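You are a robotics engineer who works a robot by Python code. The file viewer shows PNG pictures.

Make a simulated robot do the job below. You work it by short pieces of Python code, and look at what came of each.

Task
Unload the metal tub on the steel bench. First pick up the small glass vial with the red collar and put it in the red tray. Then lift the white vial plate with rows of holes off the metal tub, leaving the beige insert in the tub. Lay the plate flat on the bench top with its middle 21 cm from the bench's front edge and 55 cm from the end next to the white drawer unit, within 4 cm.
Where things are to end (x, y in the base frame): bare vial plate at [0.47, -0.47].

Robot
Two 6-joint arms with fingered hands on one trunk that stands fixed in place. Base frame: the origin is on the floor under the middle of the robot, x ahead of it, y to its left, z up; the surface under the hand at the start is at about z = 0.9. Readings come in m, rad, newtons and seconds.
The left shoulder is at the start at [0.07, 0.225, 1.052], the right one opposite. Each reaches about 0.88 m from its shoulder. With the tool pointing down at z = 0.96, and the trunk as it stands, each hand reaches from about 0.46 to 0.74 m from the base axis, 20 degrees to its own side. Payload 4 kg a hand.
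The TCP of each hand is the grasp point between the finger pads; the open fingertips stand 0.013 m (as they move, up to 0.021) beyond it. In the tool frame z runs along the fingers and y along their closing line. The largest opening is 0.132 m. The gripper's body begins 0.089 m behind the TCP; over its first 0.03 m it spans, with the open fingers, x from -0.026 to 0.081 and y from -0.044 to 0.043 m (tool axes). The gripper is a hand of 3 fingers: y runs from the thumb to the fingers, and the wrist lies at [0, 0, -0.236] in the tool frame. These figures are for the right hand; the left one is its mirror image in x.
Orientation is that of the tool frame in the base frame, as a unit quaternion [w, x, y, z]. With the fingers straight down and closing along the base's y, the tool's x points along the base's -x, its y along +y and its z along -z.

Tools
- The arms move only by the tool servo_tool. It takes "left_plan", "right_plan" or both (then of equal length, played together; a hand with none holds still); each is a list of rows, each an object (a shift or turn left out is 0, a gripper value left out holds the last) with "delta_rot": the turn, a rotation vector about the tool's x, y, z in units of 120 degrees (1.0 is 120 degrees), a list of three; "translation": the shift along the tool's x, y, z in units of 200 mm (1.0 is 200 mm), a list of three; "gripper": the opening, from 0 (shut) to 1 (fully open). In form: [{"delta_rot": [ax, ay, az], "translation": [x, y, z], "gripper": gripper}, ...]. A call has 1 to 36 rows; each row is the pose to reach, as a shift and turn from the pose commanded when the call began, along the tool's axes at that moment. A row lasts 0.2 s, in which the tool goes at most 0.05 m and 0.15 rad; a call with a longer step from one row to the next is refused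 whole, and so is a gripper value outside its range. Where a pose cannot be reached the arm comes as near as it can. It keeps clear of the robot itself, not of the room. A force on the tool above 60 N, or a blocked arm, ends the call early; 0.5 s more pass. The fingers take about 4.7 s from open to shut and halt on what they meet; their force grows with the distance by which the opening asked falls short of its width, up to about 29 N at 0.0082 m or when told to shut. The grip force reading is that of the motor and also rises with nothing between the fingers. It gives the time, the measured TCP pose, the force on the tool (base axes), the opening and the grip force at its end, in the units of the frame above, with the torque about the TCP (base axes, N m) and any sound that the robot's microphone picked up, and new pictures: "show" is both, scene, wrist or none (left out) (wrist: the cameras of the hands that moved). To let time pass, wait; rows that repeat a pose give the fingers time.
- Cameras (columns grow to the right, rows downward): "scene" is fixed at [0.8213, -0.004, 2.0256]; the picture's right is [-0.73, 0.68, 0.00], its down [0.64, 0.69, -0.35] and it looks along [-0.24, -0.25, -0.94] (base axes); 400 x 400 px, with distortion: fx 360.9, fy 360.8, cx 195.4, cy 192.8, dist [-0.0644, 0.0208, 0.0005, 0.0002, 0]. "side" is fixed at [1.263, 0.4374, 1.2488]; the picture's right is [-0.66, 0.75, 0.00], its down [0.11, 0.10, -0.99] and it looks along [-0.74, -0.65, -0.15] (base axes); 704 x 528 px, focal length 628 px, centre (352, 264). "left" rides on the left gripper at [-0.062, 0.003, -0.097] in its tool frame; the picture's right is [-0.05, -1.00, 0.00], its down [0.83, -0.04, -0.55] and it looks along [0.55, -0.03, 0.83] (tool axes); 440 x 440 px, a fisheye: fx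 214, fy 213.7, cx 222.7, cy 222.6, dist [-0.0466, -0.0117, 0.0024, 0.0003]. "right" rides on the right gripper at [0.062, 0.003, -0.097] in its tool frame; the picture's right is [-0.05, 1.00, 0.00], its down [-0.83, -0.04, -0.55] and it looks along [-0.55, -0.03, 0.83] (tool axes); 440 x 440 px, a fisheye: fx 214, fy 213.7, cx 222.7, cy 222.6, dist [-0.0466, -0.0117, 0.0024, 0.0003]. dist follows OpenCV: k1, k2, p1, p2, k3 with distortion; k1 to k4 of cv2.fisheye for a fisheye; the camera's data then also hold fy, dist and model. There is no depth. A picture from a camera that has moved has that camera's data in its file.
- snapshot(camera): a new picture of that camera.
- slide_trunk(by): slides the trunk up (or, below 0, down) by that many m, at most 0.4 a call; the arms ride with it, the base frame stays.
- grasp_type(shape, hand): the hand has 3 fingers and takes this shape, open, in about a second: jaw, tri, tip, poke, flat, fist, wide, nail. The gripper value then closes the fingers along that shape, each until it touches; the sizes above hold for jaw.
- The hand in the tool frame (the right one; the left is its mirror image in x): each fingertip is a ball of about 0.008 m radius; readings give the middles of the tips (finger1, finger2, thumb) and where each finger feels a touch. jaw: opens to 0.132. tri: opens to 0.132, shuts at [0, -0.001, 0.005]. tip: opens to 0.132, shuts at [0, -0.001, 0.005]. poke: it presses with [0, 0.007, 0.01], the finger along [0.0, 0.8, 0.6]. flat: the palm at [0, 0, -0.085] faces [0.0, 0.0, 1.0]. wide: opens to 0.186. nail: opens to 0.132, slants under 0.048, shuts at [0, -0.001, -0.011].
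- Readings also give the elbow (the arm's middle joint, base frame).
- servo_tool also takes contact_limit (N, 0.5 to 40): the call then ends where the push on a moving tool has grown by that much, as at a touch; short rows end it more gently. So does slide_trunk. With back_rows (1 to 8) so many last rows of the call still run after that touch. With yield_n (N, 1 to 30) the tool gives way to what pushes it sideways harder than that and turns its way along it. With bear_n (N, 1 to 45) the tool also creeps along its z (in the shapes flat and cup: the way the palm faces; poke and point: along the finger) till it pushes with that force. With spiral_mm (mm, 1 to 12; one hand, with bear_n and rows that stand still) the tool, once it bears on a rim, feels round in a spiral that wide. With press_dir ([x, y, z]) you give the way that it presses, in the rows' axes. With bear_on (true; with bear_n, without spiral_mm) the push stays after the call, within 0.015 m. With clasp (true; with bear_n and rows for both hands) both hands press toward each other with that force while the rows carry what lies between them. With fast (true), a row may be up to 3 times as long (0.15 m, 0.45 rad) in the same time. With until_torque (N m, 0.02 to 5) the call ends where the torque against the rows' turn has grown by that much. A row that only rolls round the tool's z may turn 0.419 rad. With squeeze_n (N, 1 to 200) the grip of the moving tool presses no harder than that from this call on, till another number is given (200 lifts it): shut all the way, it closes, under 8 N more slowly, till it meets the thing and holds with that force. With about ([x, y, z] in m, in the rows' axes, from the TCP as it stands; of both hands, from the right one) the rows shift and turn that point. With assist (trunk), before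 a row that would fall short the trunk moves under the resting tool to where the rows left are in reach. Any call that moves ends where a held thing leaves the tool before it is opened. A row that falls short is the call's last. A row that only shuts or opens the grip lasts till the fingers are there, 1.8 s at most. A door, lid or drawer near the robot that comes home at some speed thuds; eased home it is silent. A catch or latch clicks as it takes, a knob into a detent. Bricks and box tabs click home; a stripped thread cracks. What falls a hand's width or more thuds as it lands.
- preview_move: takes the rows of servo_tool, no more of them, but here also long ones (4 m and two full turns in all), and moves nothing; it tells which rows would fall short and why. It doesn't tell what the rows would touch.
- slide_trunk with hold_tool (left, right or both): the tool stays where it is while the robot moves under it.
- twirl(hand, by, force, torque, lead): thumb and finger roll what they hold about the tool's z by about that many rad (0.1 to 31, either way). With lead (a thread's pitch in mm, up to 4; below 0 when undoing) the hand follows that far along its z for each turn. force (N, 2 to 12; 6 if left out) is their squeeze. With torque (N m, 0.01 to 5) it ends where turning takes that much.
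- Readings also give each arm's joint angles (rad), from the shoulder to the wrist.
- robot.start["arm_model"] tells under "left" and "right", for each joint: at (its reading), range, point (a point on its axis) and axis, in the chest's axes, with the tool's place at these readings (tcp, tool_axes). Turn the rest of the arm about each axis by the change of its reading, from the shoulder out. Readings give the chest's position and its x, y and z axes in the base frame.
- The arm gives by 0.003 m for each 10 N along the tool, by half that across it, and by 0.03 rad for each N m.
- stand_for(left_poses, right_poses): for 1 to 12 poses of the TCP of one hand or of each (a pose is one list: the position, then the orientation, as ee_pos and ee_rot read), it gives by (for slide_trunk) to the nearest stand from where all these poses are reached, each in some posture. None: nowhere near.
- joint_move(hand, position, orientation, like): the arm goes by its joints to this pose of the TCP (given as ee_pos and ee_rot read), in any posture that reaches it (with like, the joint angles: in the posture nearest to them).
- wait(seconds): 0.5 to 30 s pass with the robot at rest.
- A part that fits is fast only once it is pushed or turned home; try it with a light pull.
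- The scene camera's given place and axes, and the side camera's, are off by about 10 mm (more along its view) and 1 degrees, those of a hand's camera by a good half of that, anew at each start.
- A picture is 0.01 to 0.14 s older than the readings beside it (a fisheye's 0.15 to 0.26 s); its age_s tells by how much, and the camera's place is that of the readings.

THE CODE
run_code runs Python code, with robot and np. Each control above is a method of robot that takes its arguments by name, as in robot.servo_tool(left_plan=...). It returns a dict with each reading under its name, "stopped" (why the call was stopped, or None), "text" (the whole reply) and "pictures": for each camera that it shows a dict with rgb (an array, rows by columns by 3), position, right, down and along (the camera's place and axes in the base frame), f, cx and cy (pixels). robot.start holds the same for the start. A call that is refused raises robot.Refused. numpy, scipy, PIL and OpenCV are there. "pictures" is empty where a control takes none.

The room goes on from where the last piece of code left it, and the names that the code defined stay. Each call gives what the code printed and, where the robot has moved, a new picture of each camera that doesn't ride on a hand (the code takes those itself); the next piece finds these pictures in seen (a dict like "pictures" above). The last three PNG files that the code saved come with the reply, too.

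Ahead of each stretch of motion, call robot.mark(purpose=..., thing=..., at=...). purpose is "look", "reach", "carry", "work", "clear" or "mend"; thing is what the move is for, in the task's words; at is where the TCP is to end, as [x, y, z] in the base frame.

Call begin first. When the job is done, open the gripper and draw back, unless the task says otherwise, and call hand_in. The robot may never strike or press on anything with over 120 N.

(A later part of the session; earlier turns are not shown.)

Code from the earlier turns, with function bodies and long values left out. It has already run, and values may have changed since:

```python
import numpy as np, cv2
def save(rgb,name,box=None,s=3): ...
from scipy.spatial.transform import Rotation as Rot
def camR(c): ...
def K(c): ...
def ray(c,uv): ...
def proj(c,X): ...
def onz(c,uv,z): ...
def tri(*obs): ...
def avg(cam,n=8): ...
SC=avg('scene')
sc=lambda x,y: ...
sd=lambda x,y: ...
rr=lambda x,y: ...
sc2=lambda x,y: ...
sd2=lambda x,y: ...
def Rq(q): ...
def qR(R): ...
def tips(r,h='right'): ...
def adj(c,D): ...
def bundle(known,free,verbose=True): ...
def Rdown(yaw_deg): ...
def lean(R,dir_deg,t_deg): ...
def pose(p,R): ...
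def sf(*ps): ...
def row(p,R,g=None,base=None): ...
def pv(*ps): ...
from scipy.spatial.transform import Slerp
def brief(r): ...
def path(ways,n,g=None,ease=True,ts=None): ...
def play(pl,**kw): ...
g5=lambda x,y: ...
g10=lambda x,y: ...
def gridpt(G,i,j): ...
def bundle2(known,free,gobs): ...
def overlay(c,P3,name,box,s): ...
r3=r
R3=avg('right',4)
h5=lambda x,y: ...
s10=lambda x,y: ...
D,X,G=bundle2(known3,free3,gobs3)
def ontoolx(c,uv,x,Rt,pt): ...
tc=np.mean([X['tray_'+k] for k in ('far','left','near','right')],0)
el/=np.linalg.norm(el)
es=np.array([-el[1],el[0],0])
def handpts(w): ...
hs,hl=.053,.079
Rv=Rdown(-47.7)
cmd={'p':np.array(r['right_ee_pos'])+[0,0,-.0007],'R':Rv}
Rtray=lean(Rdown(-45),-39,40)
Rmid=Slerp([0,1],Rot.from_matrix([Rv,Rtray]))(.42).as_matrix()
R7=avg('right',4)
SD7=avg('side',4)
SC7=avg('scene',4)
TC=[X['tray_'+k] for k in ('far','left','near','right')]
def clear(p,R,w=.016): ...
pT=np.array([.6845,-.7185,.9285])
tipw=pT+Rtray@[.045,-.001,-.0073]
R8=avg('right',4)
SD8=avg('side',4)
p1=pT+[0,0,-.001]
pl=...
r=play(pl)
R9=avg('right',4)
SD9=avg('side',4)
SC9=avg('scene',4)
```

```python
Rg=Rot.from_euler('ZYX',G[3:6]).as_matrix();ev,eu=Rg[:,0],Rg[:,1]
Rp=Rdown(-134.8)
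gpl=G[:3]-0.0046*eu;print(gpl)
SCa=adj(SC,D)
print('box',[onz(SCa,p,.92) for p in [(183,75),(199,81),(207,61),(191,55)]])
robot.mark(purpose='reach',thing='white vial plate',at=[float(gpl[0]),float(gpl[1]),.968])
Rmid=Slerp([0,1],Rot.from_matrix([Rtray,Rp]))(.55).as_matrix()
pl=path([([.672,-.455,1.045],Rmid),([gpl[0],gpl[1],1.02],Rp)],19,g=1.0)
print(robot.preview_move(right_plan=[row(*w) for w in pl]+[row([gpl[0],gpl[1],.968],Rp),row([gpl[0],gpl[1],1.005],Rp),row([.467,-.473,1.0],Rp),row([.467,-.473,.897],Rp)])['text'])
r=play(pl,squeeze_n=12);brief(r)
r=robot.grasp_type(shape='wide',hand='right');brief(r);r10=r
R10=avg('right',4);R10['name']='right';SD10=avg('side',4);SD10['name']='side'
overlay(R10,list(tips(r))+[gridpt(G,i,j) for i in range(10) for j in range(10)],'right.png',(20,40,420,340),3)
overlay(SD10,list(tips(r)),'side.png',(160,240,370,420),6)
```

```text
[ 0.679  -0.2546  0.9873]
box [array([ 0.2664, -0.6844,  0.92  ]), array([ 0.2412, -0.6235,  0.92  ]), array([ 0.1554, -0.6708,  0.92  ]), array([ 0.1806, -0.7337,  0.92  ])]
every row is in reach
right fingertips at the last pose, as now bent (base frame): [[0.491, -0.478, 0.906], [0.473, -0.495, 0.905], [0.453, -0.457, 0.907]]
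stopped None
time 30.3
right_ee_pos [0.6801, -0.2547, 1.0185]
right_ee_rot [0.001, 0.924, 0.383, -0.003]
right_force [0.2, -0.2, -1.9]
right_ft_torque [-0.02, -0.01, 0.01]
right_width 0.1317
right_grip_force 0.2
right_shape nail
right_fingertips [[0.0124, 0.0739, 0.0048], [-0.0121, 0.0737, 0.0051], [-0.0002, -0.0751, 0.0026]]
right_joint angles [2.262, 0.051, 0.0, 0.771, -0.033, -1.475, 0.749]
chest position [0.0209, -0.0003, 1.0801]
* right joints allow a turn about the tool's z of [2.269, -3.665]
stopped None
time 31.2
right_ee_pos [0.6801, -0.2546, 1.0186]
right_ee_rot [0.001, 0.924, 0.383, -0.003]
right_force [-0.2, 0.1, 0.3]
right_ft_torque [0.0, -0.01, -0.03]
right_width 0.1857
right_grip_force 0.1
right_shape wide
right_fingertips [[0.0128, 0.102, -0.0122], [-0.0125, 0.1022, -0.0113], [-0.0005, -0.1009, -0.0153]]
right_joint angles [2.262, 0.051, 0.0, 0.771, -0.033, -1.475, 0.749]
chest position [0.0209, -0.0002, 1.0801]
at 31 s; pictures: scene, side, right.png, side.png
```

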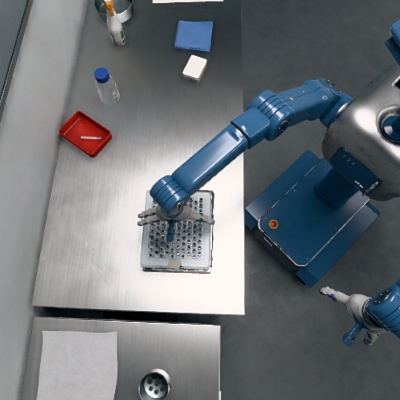

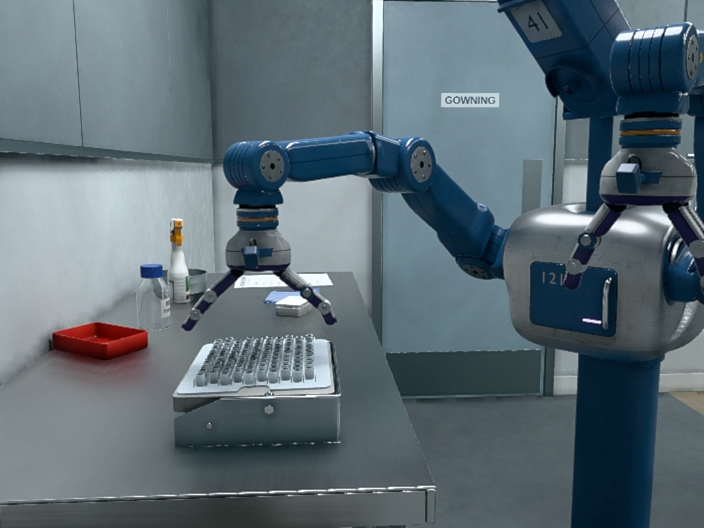

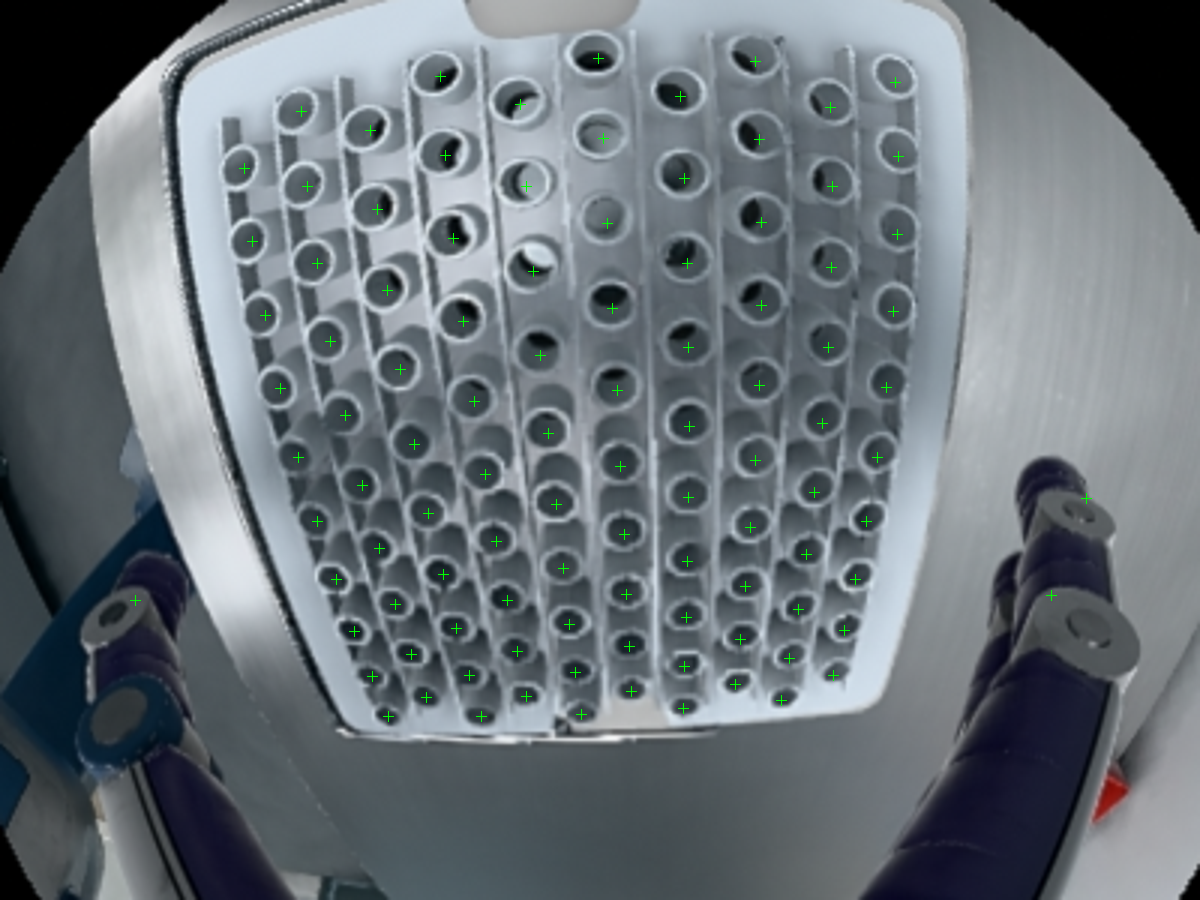

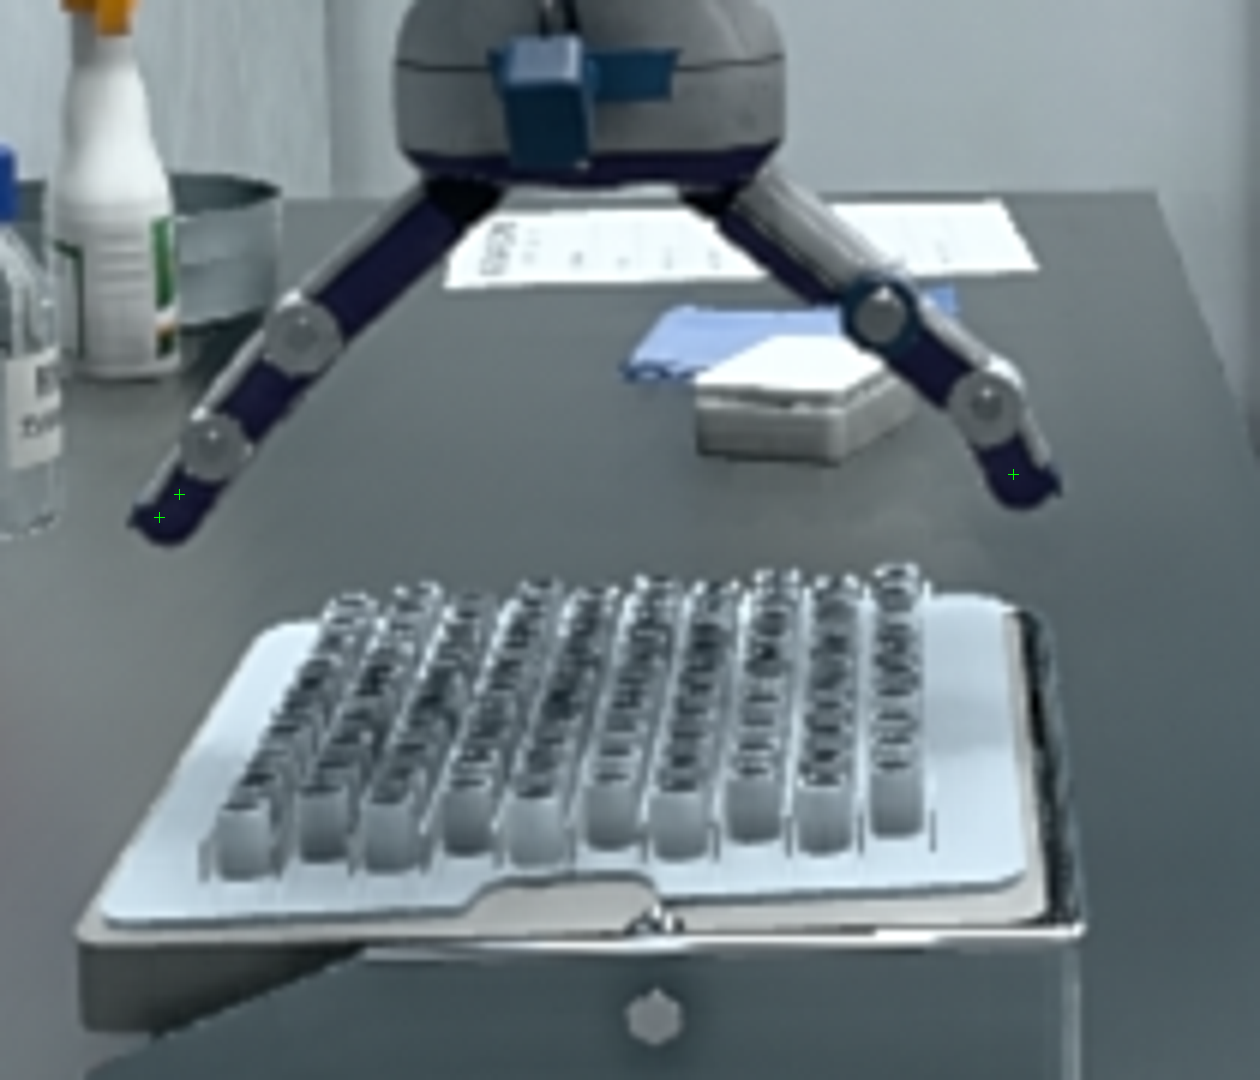

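```python
cmd['p']=np.array(r['right_ee_pos'])
pl=path([([gpl[0],gpl[1],.981],Rp)],5,g=0.915)
r=play(pl+[pl[-1]]);brief(r);r11=r
print((tips(r)-G[:3])@Rg)
R11=avg('right',4);R11['name']='right';SD11=avg('side',4);SD11['name']='side'
overlay(R11,list(tips(r))+[gridpt(G,i,j) for i in (0,4,9) for j in range(10)],'right.png',(20,40,420,340),3)
overlay(SD11,list(tips(r)),'side.png',(165,290,355,420),7)
```

```text
stopped None
time 32.7
right_ee_pos [0.6769, -0.2538, 0.9817]
right_ee_rot [0.0, 0.924, 0.383, -0.004]
right_force [-0.4, 0.0, -0.7]
right_ft_torque [0.01, 0.0, 0.0]
right_width 0.17
right_grip_force 0.1
right_shape wide
right_fingertips [[0.0116, 0.0928, -0.0069], [-0.0124, 0.093, -0.0069], [-0.0004, -0.0939, -0.0085]]
right_joint angles [2.253, 0.052, 0.0, 0.873, -0.035, -1.368, 0.749]
chest position [0.0209, -0.0001, 1.0801]
* right joints allow a turn about the tool's z of [2.269, -3.665]
[[ 0.0907  0.0059  0.0024]
 [ 0.0909 -0.0181  0.0025]
 [-0.096  -0.0056  0.0016]]
at 33 s; pictures: scene, side, right.png, side.png
```

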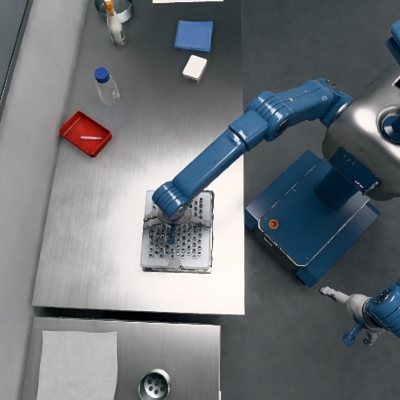

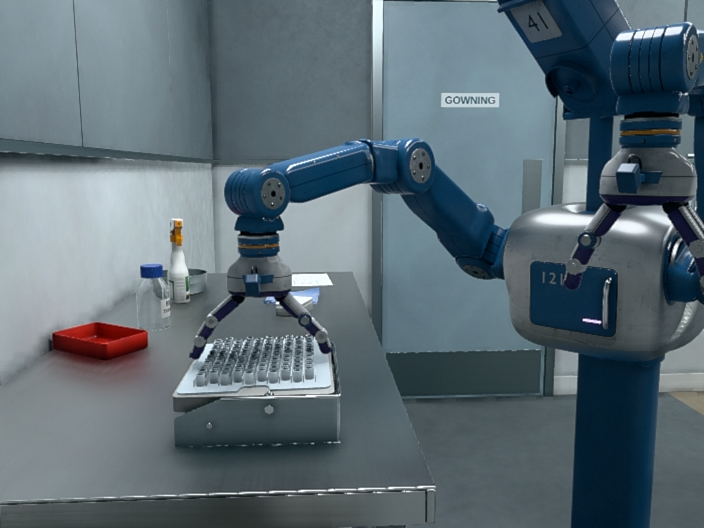

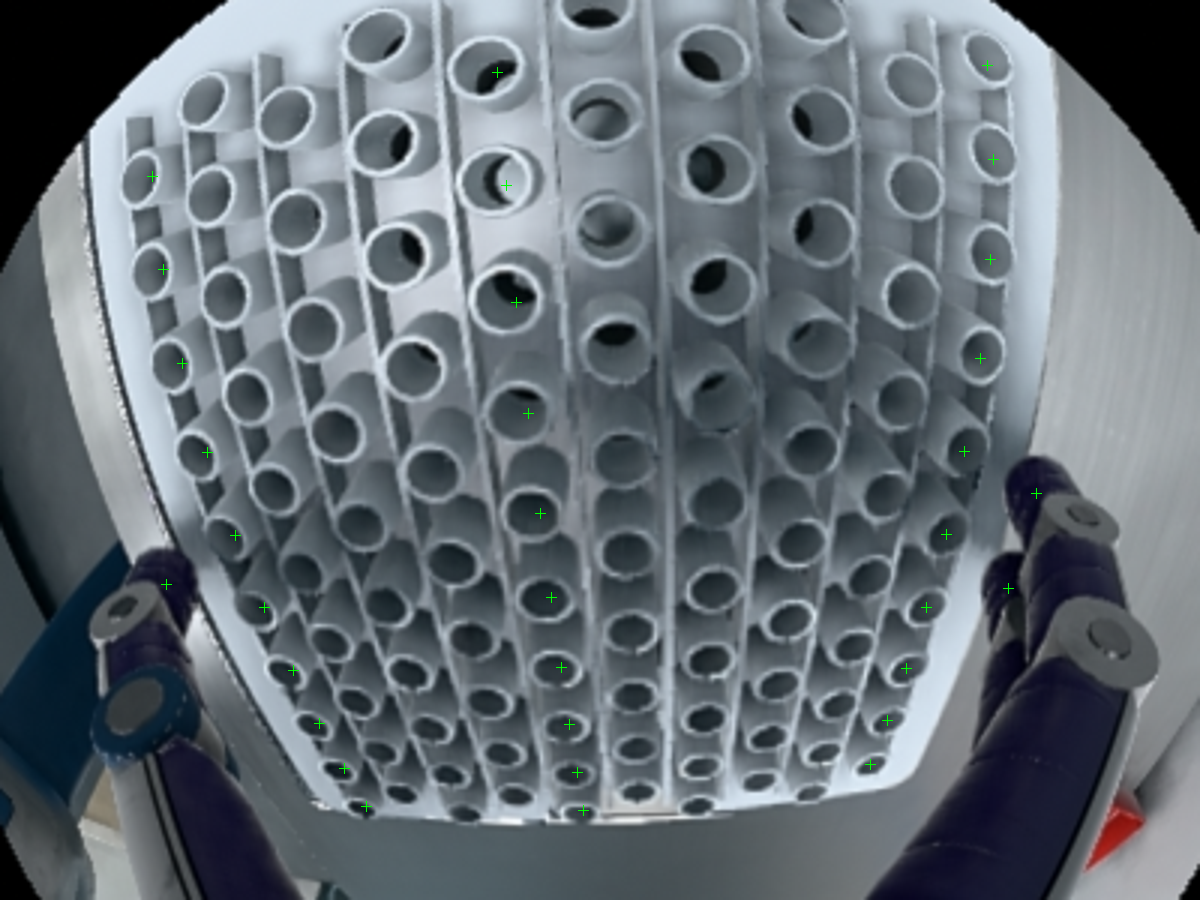

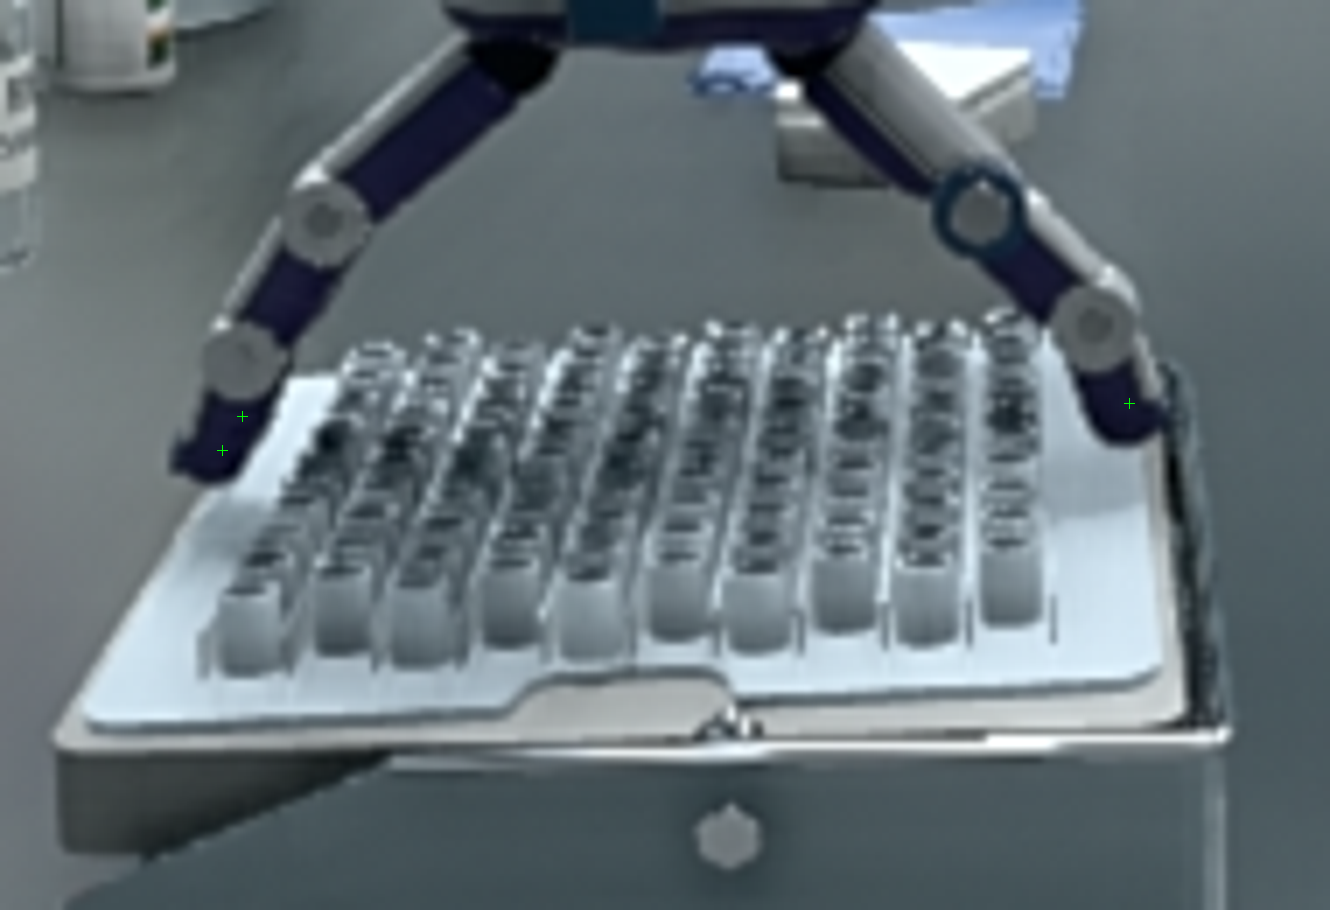

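```python
p1=cmd['p']+0.001*ev+0.001*eu+[0,0,-.004]
r=play([(p1,Rp,.915),(p1,Rp,.89),(p1,Rp,.70),(p1,Rp,.70),(p1,Rp,.70)],squeeze_n=12);brief(r);r12=r
print((tips(r)-G[:3])@Rg)
R12=avg('right',4);R12['name']='right';SD12=avg('side',4);SD12['name']='side'
overlay(R12,list(tips(r))+[gridpt(G,i,j) for i in (0,4,9) for j in range(10)],'right.png',(20,40,420,340),3)
overlay(SD12,list(tips(r)),'side.png',(165,290,355,420),7)
```

```text
stopped None
time 34.4
right_ee_pos [0.6785, -0.253, 0.9791]
right_ee_rot [-0.002, 0.923, 0.384, -0.003]
right_force [-0.7, 3.7, 5.7]
right_ft_torque [0.14, 0.16, -0.01]
right_width 0.1634
right_grip_force 12.1
right_shape wide
right_fingertips [[0.012, 0.0868, -0.003], [-0.0118, 0.0868, -0.0026], [0.0003, -0.0901, -0.0062]]
right_joint angles [2.244, 0.052, 0.0, 0.862, -0.031, -1.37, 0.749]
chest position [0.0191, -0.0003, 1.0809]
* left_mean force [-0.07, -0.15, -0.2]
* right_mean force [-0.66, 1.14, 2.42]
* right_touch [[0.012, 0.0798, -0.0063], [-0.0117, 0.0801, -0.0067], [-0.0001, -0.0837, -0.0059]]
* right joints allow a turn about the tool's z of [2.269, -3.665]
[[ 0.0854  0.0082 -0.0044]
 [ 0.0854 -0.0156 -0.0048]
 [-0.0915 -0.0035 -0.003 ]]
at 34 s; pictures: scene, side, right.png, side.png
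```

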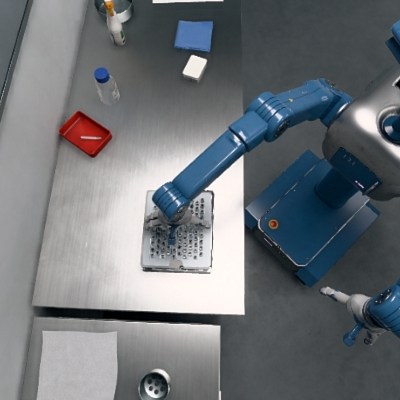

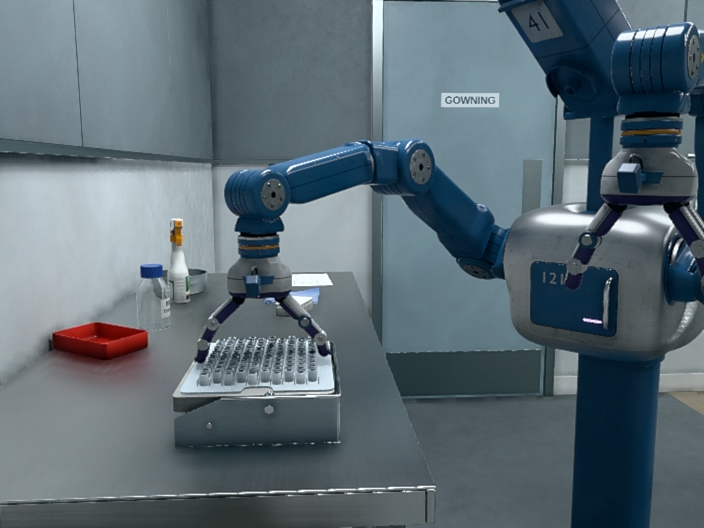

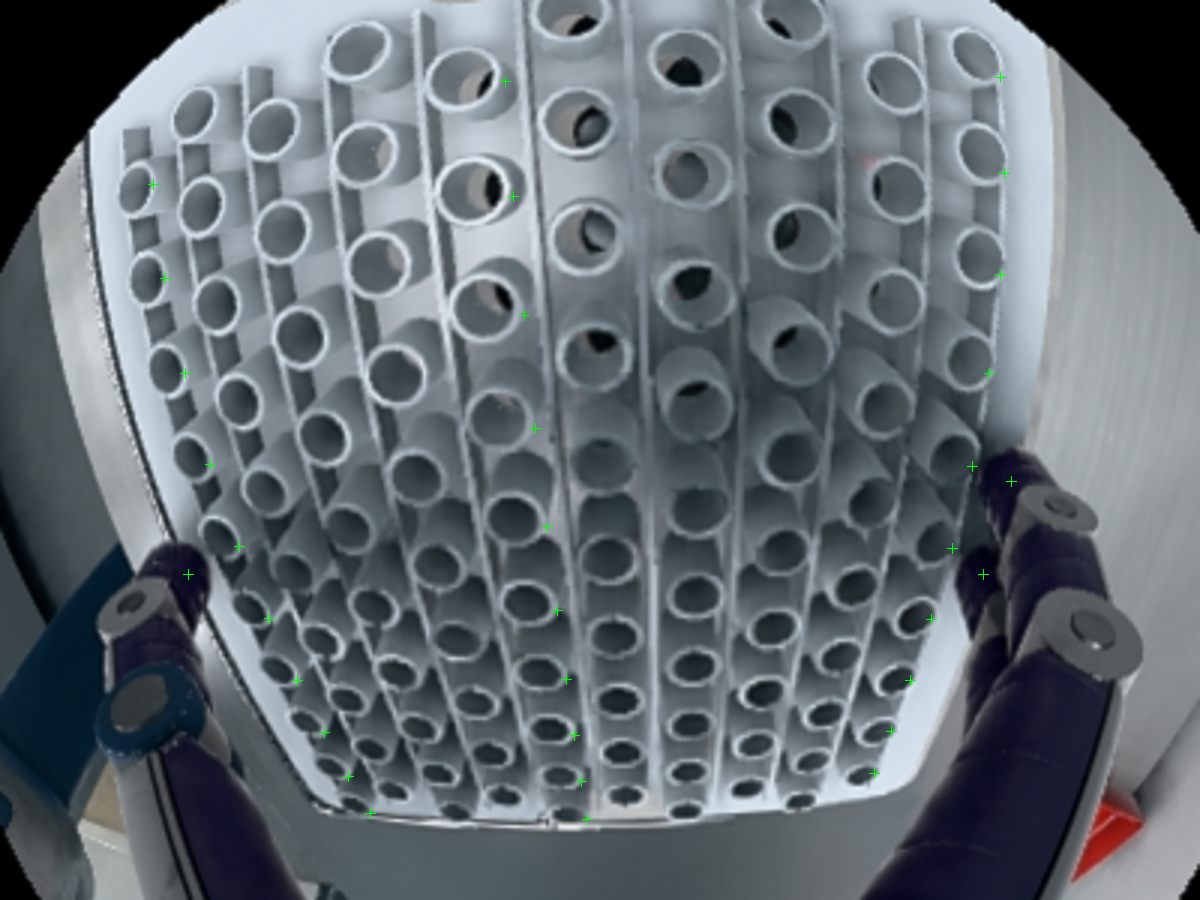

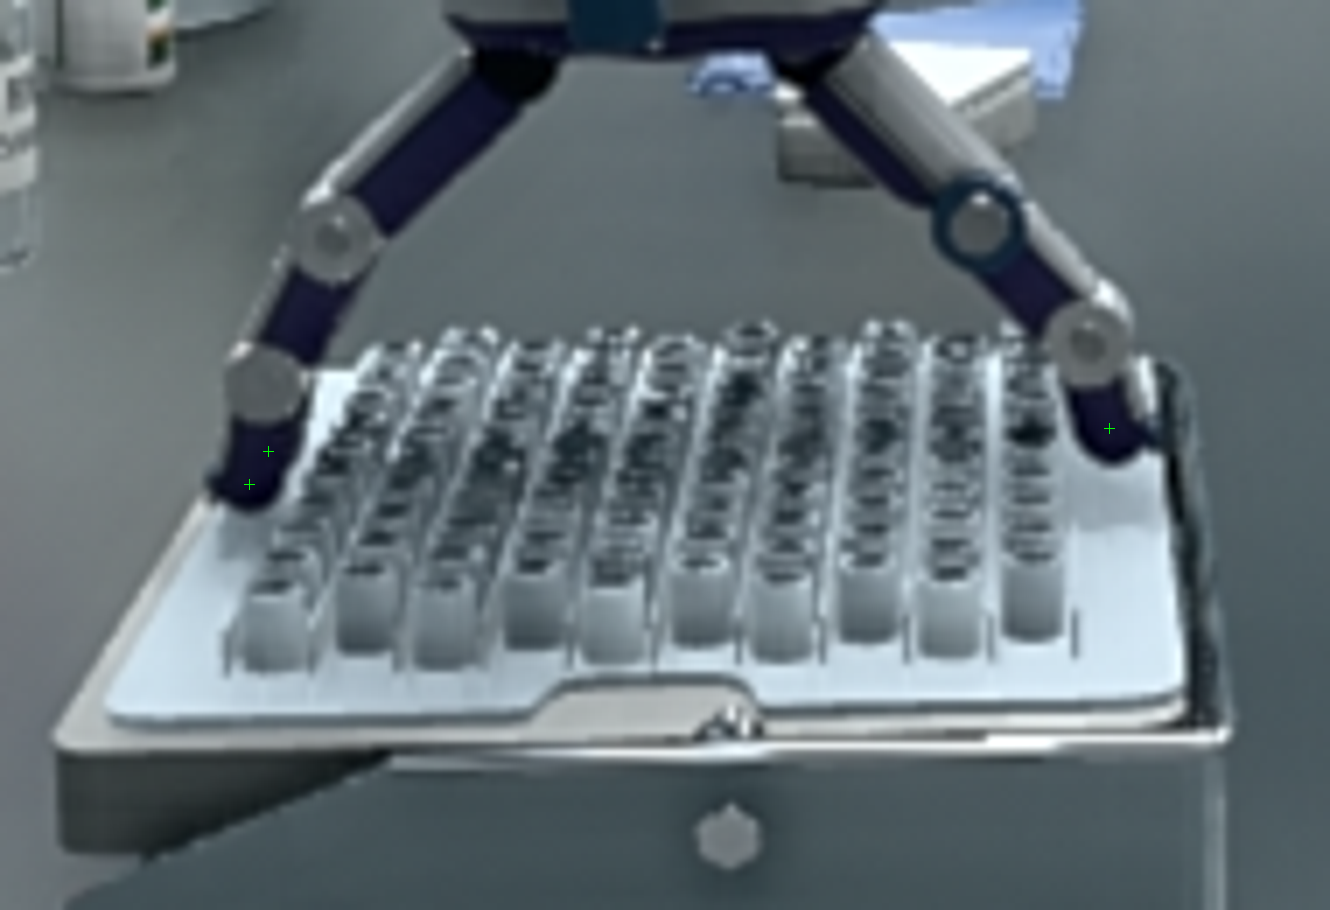

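```python
robot.mark(purpose='carry',thing='white vial plate',at=[.468,-.474,.91])
p0=cmd['p'].copy()
pl=[(p0+[0,0,dz],Rp,None) for dz in (.002,.006,.012,.018,.022)]
r=play(pl+[pl[-1]]);brief(r);r13=r
R13=avg('right',4);R13['name']='right';SD13=avg('side',4);SD13['name']='side'
overlay(R13,list(tips(r)),'right.png',(20,40,420,340),3)
overlay(SD13,list(tips(r)),'side.png',(165,290,355,420),7)
```

```text
stopped None
time 35.7
right_ee_pos [0.6795, -0.2536, 0.9988]
right_ee_rot [0.001, 0.924, 0.384, -0.001]
right_force [-0.3, 0.2, -0.8]
right_ft_torque [0.0, 0.0, 0.02]
right_width 0.1639
right_grip_force 12.4
right_shape wide
right_fingertips [[0.012, 0.0868, -0.003], [-0.0123, 0.088, -0.0031], [0.0001, -0.0895, -0.0063]]
right_joint angles [2.26, 0.051, 0.0, 0.826, -0.035, -1.414, 0.749]
chest position [0.0217, 0.0006, 1.0798]
* right_touch [[0.0106, 0.0809, -0.0057], [-0.0118, 0.0809, -0.0062], [0.0, -0.0837, -0.0037]]
* right joints allow a turn about the tool's z of [2.269, -3.665]
at 36 s; pictures: scene, side, right.png, side.png
```

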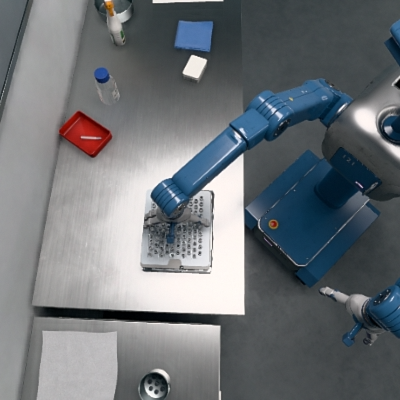

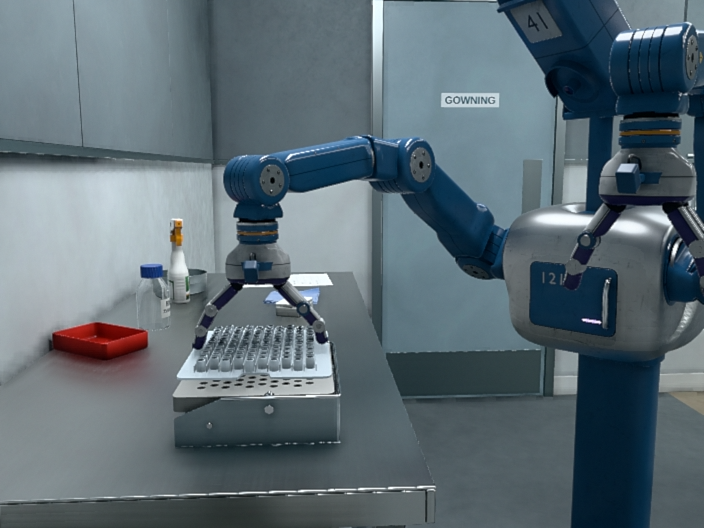

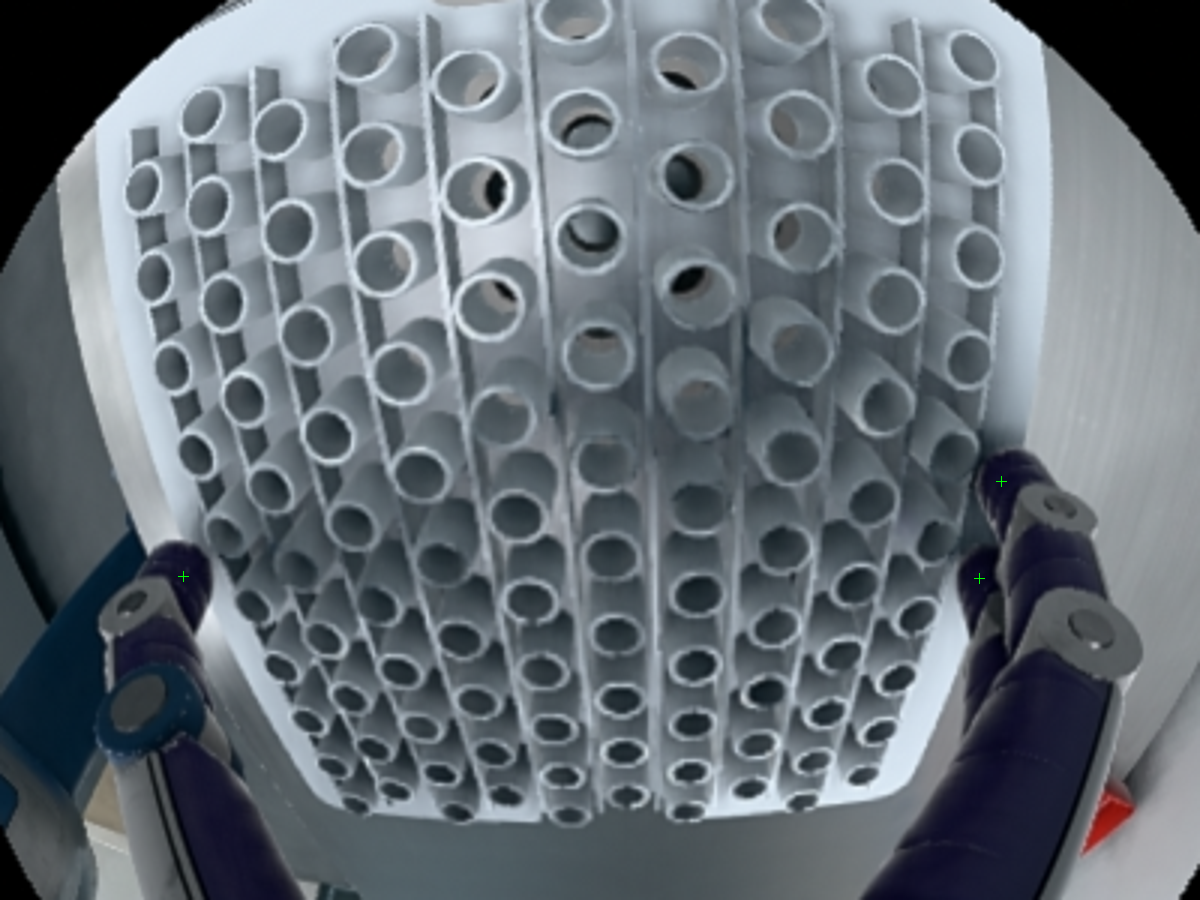

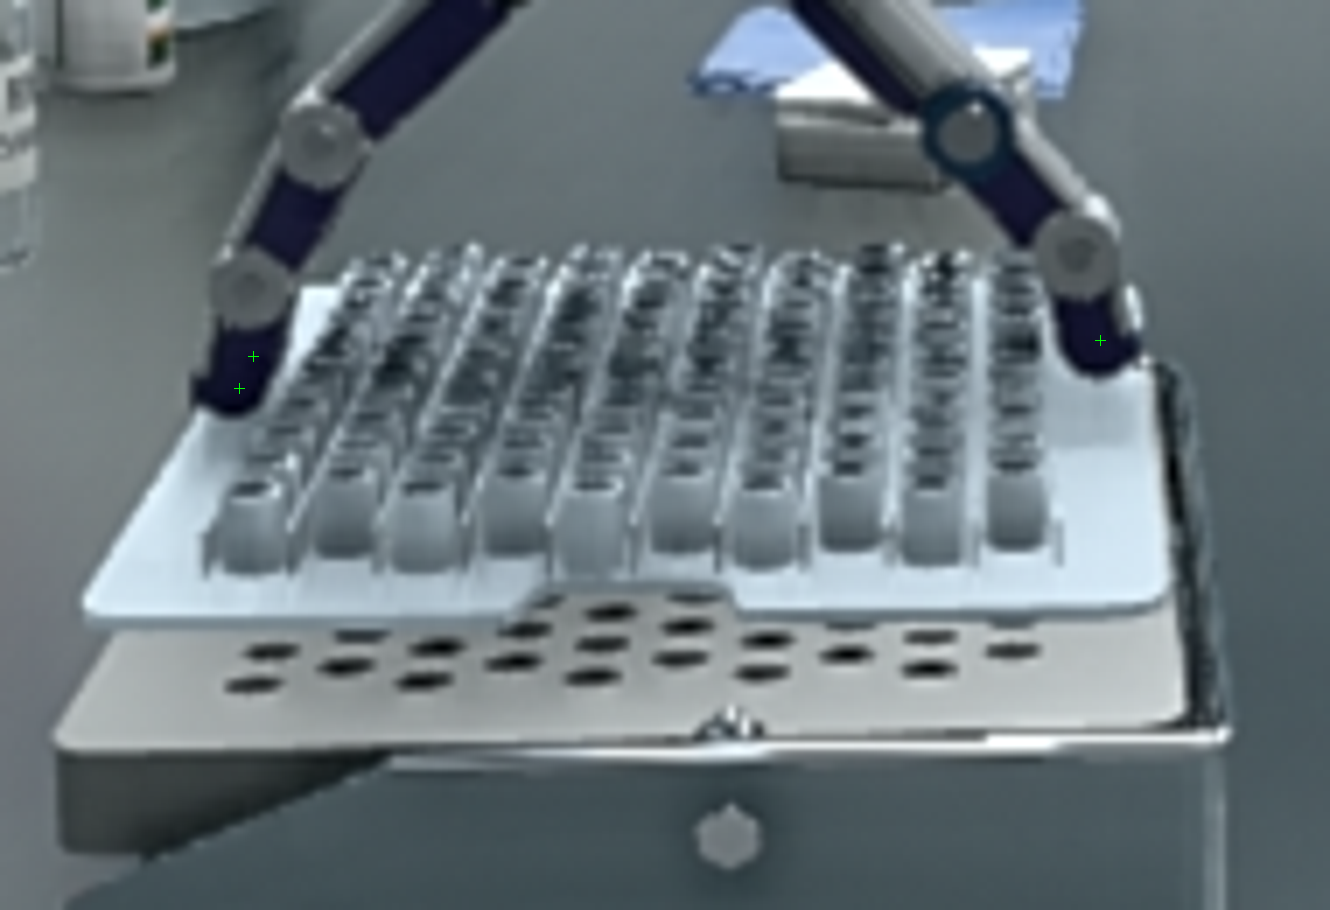

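```python
r=robot.wait(seconds=0.7);brief(r);r14=r
R14=avg('right',4);R14['name']='right';SD14=avg('side',4);SD14['name']='side'
def flow(a,b,P2):
    ga,gb=[cv2.cvtColor(c['rgb'].astype(np.uint8),cv2.COLOR_RGB2GRAY) for c in (a,b)]
    p=np.array(P2,np.float32).reshape(-1,1,2);q,st,e=cv2.calcOpticalFlowPyrLK(ga,gb,p,None,winSize=(17,17),maxLevel=1)
    return (q-p).reshape(-1,2).round(2).tolist()
PP=[(20+x/3,40+y/3) for x,y in [(153,275),(197,455),(270,488),(598,352),(980,258),(953,453)]]
print(np.round(flow(R12,R13,PP),2).tolist());print(np.round(flow(R13,R14,PP),2).tolist())
overlay(SD14,list(tips(r)),'side.png',(165,290,355,420),7)
```

```text
stopped None
time 36.4
right_ee_pos [0.679, -0.2535, 0.9983]
right_ee_rot [0.001, 0.924, 0.384, -0.002]
right_force [-0.3, -0.1, -1.8]
right_ft_torque [0.0, -0.01, 0.02]
right_width 0.163
right_grip_force 11.6
right_shape wide
right_fingertips [[0.012, 0.0868, -0.003], [-0.0118, 0.0871, -0.0033], [0.0001, -0.0895, -0.0063]]
right_joint angles [2.258, 0.051, 0.0, 0.827, -0.035, -1.414, 0.749]
chest position [0.0215, 0.0007, 1.0798]
* left_mean force [-0.1, -0.23, 0.31]
* right_mean force [0.02, 0.0, -0.82]
* right_touch [[0.011, 0.0806, -0.0059], [-0.0118, 0.0801, -0.005], [0.0009, -0.0853, -0.0035]]
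[[2.21, -0.6], [1.62, -0.89], [1.5, -0.71], [-0.1, -1.05], [-0.48, -0.16], [-0.21, -0.4]]
[[-0.46, 0.3], [-0.43, 0.19], [-0.72, 0.17], [-0.99, 0.47], [-1.27, -0.2], [-0.42, 0.23]]
at 36 s; pictures: scene, side, side.png
```

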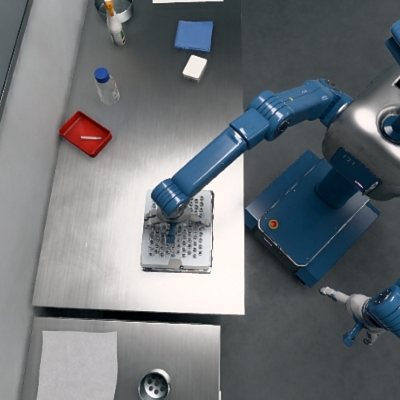

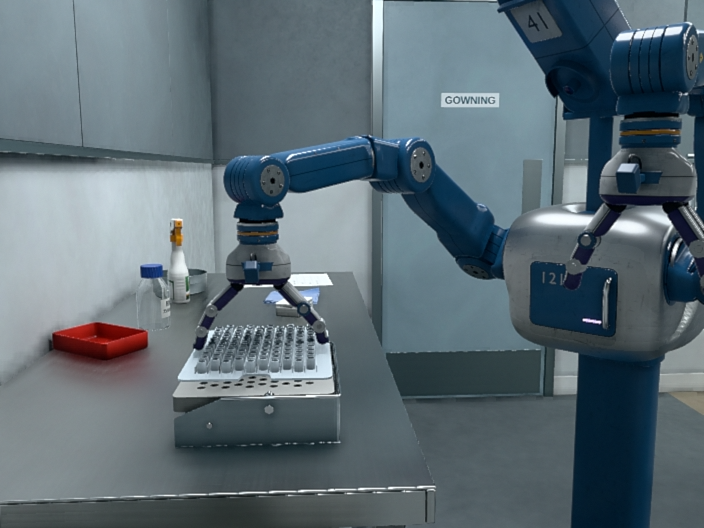

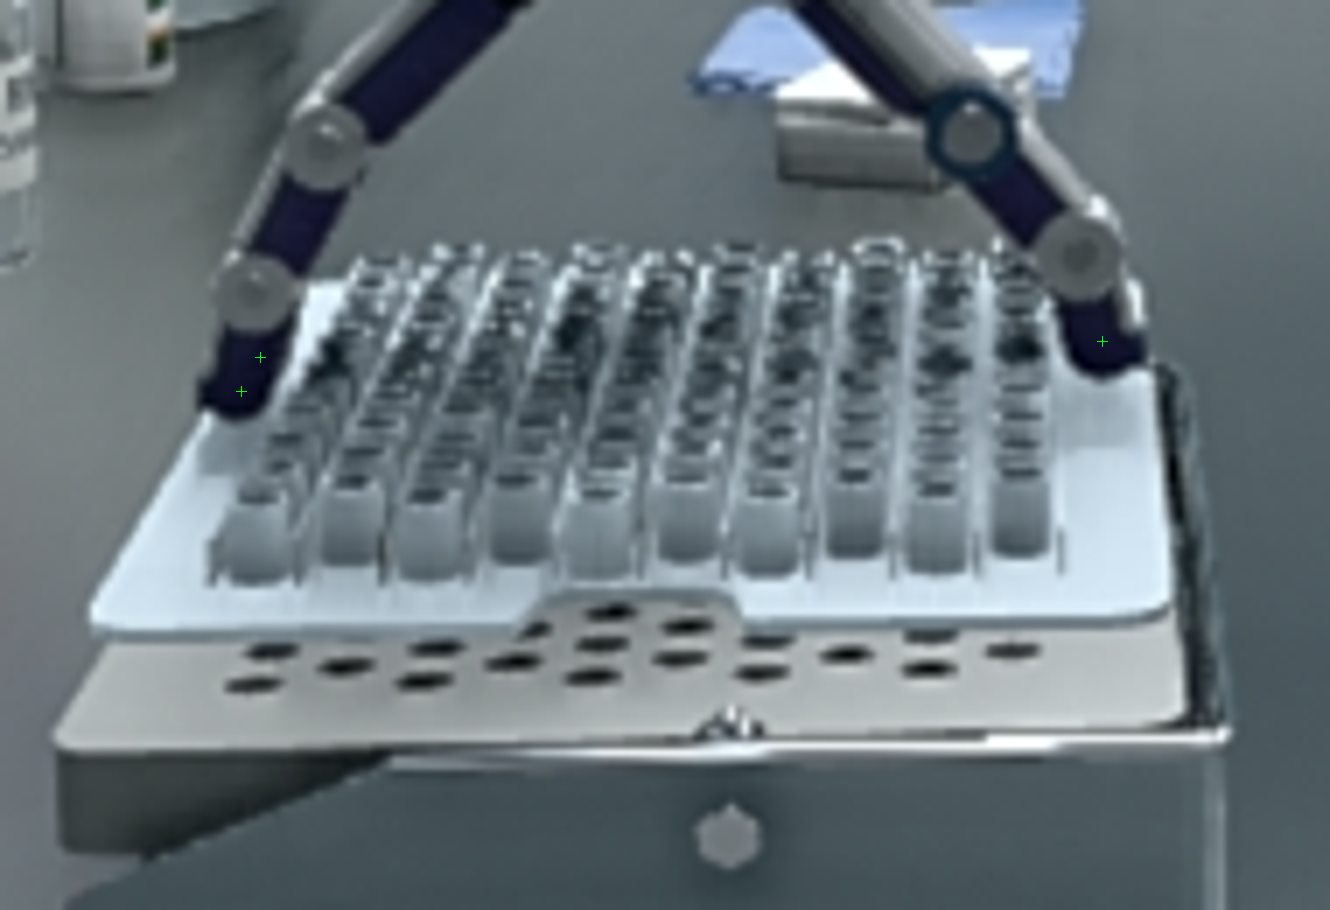

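```python
from scipy.ndimage import map_coordinates, gaussian_filter
from scipy.optimize import minimize
def toolcam(c,r):
    a=adj(c,D);Rt=Rq(r['right_ee_rot']);o=dict(a);o['position']=(a['position']-np.array(r['right_ee_pos']))@Rt
    for k in ('right','down','along'): o[k]=a[k]@Rt
    return o
CT=toolcam(R3,r3)
IJ=[(i,j) for i in range(10) for j in range(10)]
loc=np.array([[(i-4.5)*G[6],(j+.5*(i%2)-4.75)*G[7],0] for i,j in IJ])
an=np.linspace(0,2*np.pi,20,endpoint=False);ring=np.stack([np.cos(an),np.sin(an),0*an],1)
def fitplate(c,cam,x0,R0_):
    g=c['rgb'].mean(2);x=np.array(x0,float)
    for sg in (1.6,0.8):
        f=gaussian_filter(g,sg)-gaussian_filter(g,sg*2.5)
        def cost(x):
            Rm=R0_@Rot.from_rotvec(x[3:]/100).as_matrix()
            Pp=(loc[:,None]+.0049*ring[None]).reshape(-1,3)@Rm.T+x[:3]/1000
            uv=proj(cam,Pp);return -map_coordinates(f,[uv[:,1],uv[:,0]],order=1).mean()
        s=minimize(cost,x,method='Powell',options={'xtol':1e-3,'ftol':1e-7,'direc':np.eye(6)*.3});x=s.x
    return x,s.fun
Rt=Rq(r12['right_ee_rot']);RPT=np.array([[0,1,0],[1,0,0],[0,0,-1.]]).T
x=np.r_[(G[:3]-0.0035*ev-np.array(r12['right_ee_pos']))@Rt*1000,0,0,0]
for c in (R12,R13,R14):
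    x,f=fitplate(c,CT,x,RPT);Rm=RPT@Rot.from_rotvec(x[3:]/100).as_matrix()
    print(x.round(2),round(f,2),'thumb edge',(Rm@[-83,-4,0]+x[:3]).round(2),'finger edge',(Rm@[83,-4,0]+x[:3]).round(2))
xP=x
```

```text
[ 6.23 -2.2  -7.54  0.44 -1.04  0.58] -17.03 thumb edge [  1.75 -85.17  -6.65] finger edge [ 2.7  80.81 -8.39]
[ 6.08 -1.71 -6.7  -0.5  -1.26  0.61] -17.16 thumb edge [  1.57 -84.68  -5.68] finger edge [ 2.59 81.3  -7.76]
[ 6.08 -2.15 -6.75 -1.15 -0.93  0.64] -17.18 thumb edge [  1.55 -85.12  -6.02] finger edge [ 2.62 80.87 -7.56]
at 36 s; pictures: none, as the robot has not moved
```

```python
SCa=adj(SC,D)
g=SC['rgb'].mean(2)
fe=[]
for v in range(175,305,10):
    s=g[v,236:252];d=np.abs(np.diff(s));k=d.argmax();w=d[max(k-1,0):k+2];u=236+.5+np.average(np.arange(max(k-1,0),max(k-1,0)+len(w)),weights=w);fe.append(onz(SCa,(u,v),.9))
fe=np.array(fe);bu=np.linalg.svd(fe-fe.mean(0))[2][0];bu*=np.sign(bu[0]);bv=np.array([bu[1],-bu[0],0])
tw=X['bench corner']-.55*bu+.21*bv;print('bench axis',bu,'target by words',tw)
tgt=np.array([.468,-.470,0])-Rp@[.0061,-.002,0];tgt[2]=.922
p0=cmd['p'].copy();dlt=tgt-p0;dlt[2]=0;L=np.linalg.norm(dlt);e=dlt/L;print(L,e)
ways=[(p0+e*.06+[0,0,.007],Rp),(p0+e*(L-.04)+[0,0,.007],Rp),(p0+e*(L-.007)+[0,0,-.015],Rp),(tgt,Rp)]
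pl=path(ways,18)
print(np.array([[(w[0]-p0)@e,w[0][2]] for w in pl]).round(3).tolist())
pvw=robot.preview_move(right_plan=[row(*w) for w in pl]);print(pvw['text'])
assert 'every row is in reach' in pvw['text']
r=play(pl);brief(r);r15=r
R15=avg('right',4);R15['name']='right';SD15=avg('side',4);SD15['name']='side'
x,f=fitplate(R15,CT,xP,RPT);print(x.round(2),f)
save(R15['rgb'],'right.png',None,2.5)
save(SD15['rgb'],'side.png',(165,270,355,400),7)
```

```text
bench axis [0.7069 0.7073 0.    ] target by words [ 0.4614 -0.4687  0.8985]
0.30861094085250246 [-0.6976 -0.7164  0.    ]
[[0.01, 1.001], [0.024, 1.003], [0.041, 1.005], [0.061, 1.006], [0.083, 1.006], [0.108, 1.006], [0.134, 1.006], [0.161, 1.006], [0.188, 1.006], [0.215, 1.006], [0.241, 1.006], [0.264, 1.006], [0.287, 0.999], [0.302, 0.983], [0.305, 0.967], [0.307, 0.95], [0.308, 0.935], [0.309, 0.922]]
every row is in reach
right fingertips at the last pose, as now bent (base frame): [[0.534, -0.528, 0.925], [0.517, -0.545, 0.925], [0.401, -0.411, 0.927]]
stopped None
time 40.6
right_ee_pos [0.4636, -0.4744, 0.9215]
right_ee_rot [0.003, 0.923, 0.384, -0.001]
right_force [0.4, 0.2, -1.1]
right_ft_torque [-0.01, 0.01, 0.0]
right_width 0.1628
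right_grip_force 12.0
right_shape wide
right_fingertips [[0.0116, 0.0861, -0.0031], [-0.0118, 0.0871, -0.0033], [-0.0007, -0.0908, -0.0057]]
right_joint angles [2.943, 1.005, 0.0, 1.752, -1.052, -1.258, 0.944]
chest position [0.0213, 0.0008, 1.0798]
* right_touch [[0.0113, 0.0783, -0.0046], [-0.0125, 0.0806, -0.0058], [-0.0005, -0.0852, -0.0044]]
* right joints allow a turn about the tool's z of [2.094, -3.84]
[ 6.12 -2.92 -6.7  -2.29 -0.84  0.65] -20.680820454066616
at 41 s; pictures: scene, side, right.png, side.png
```

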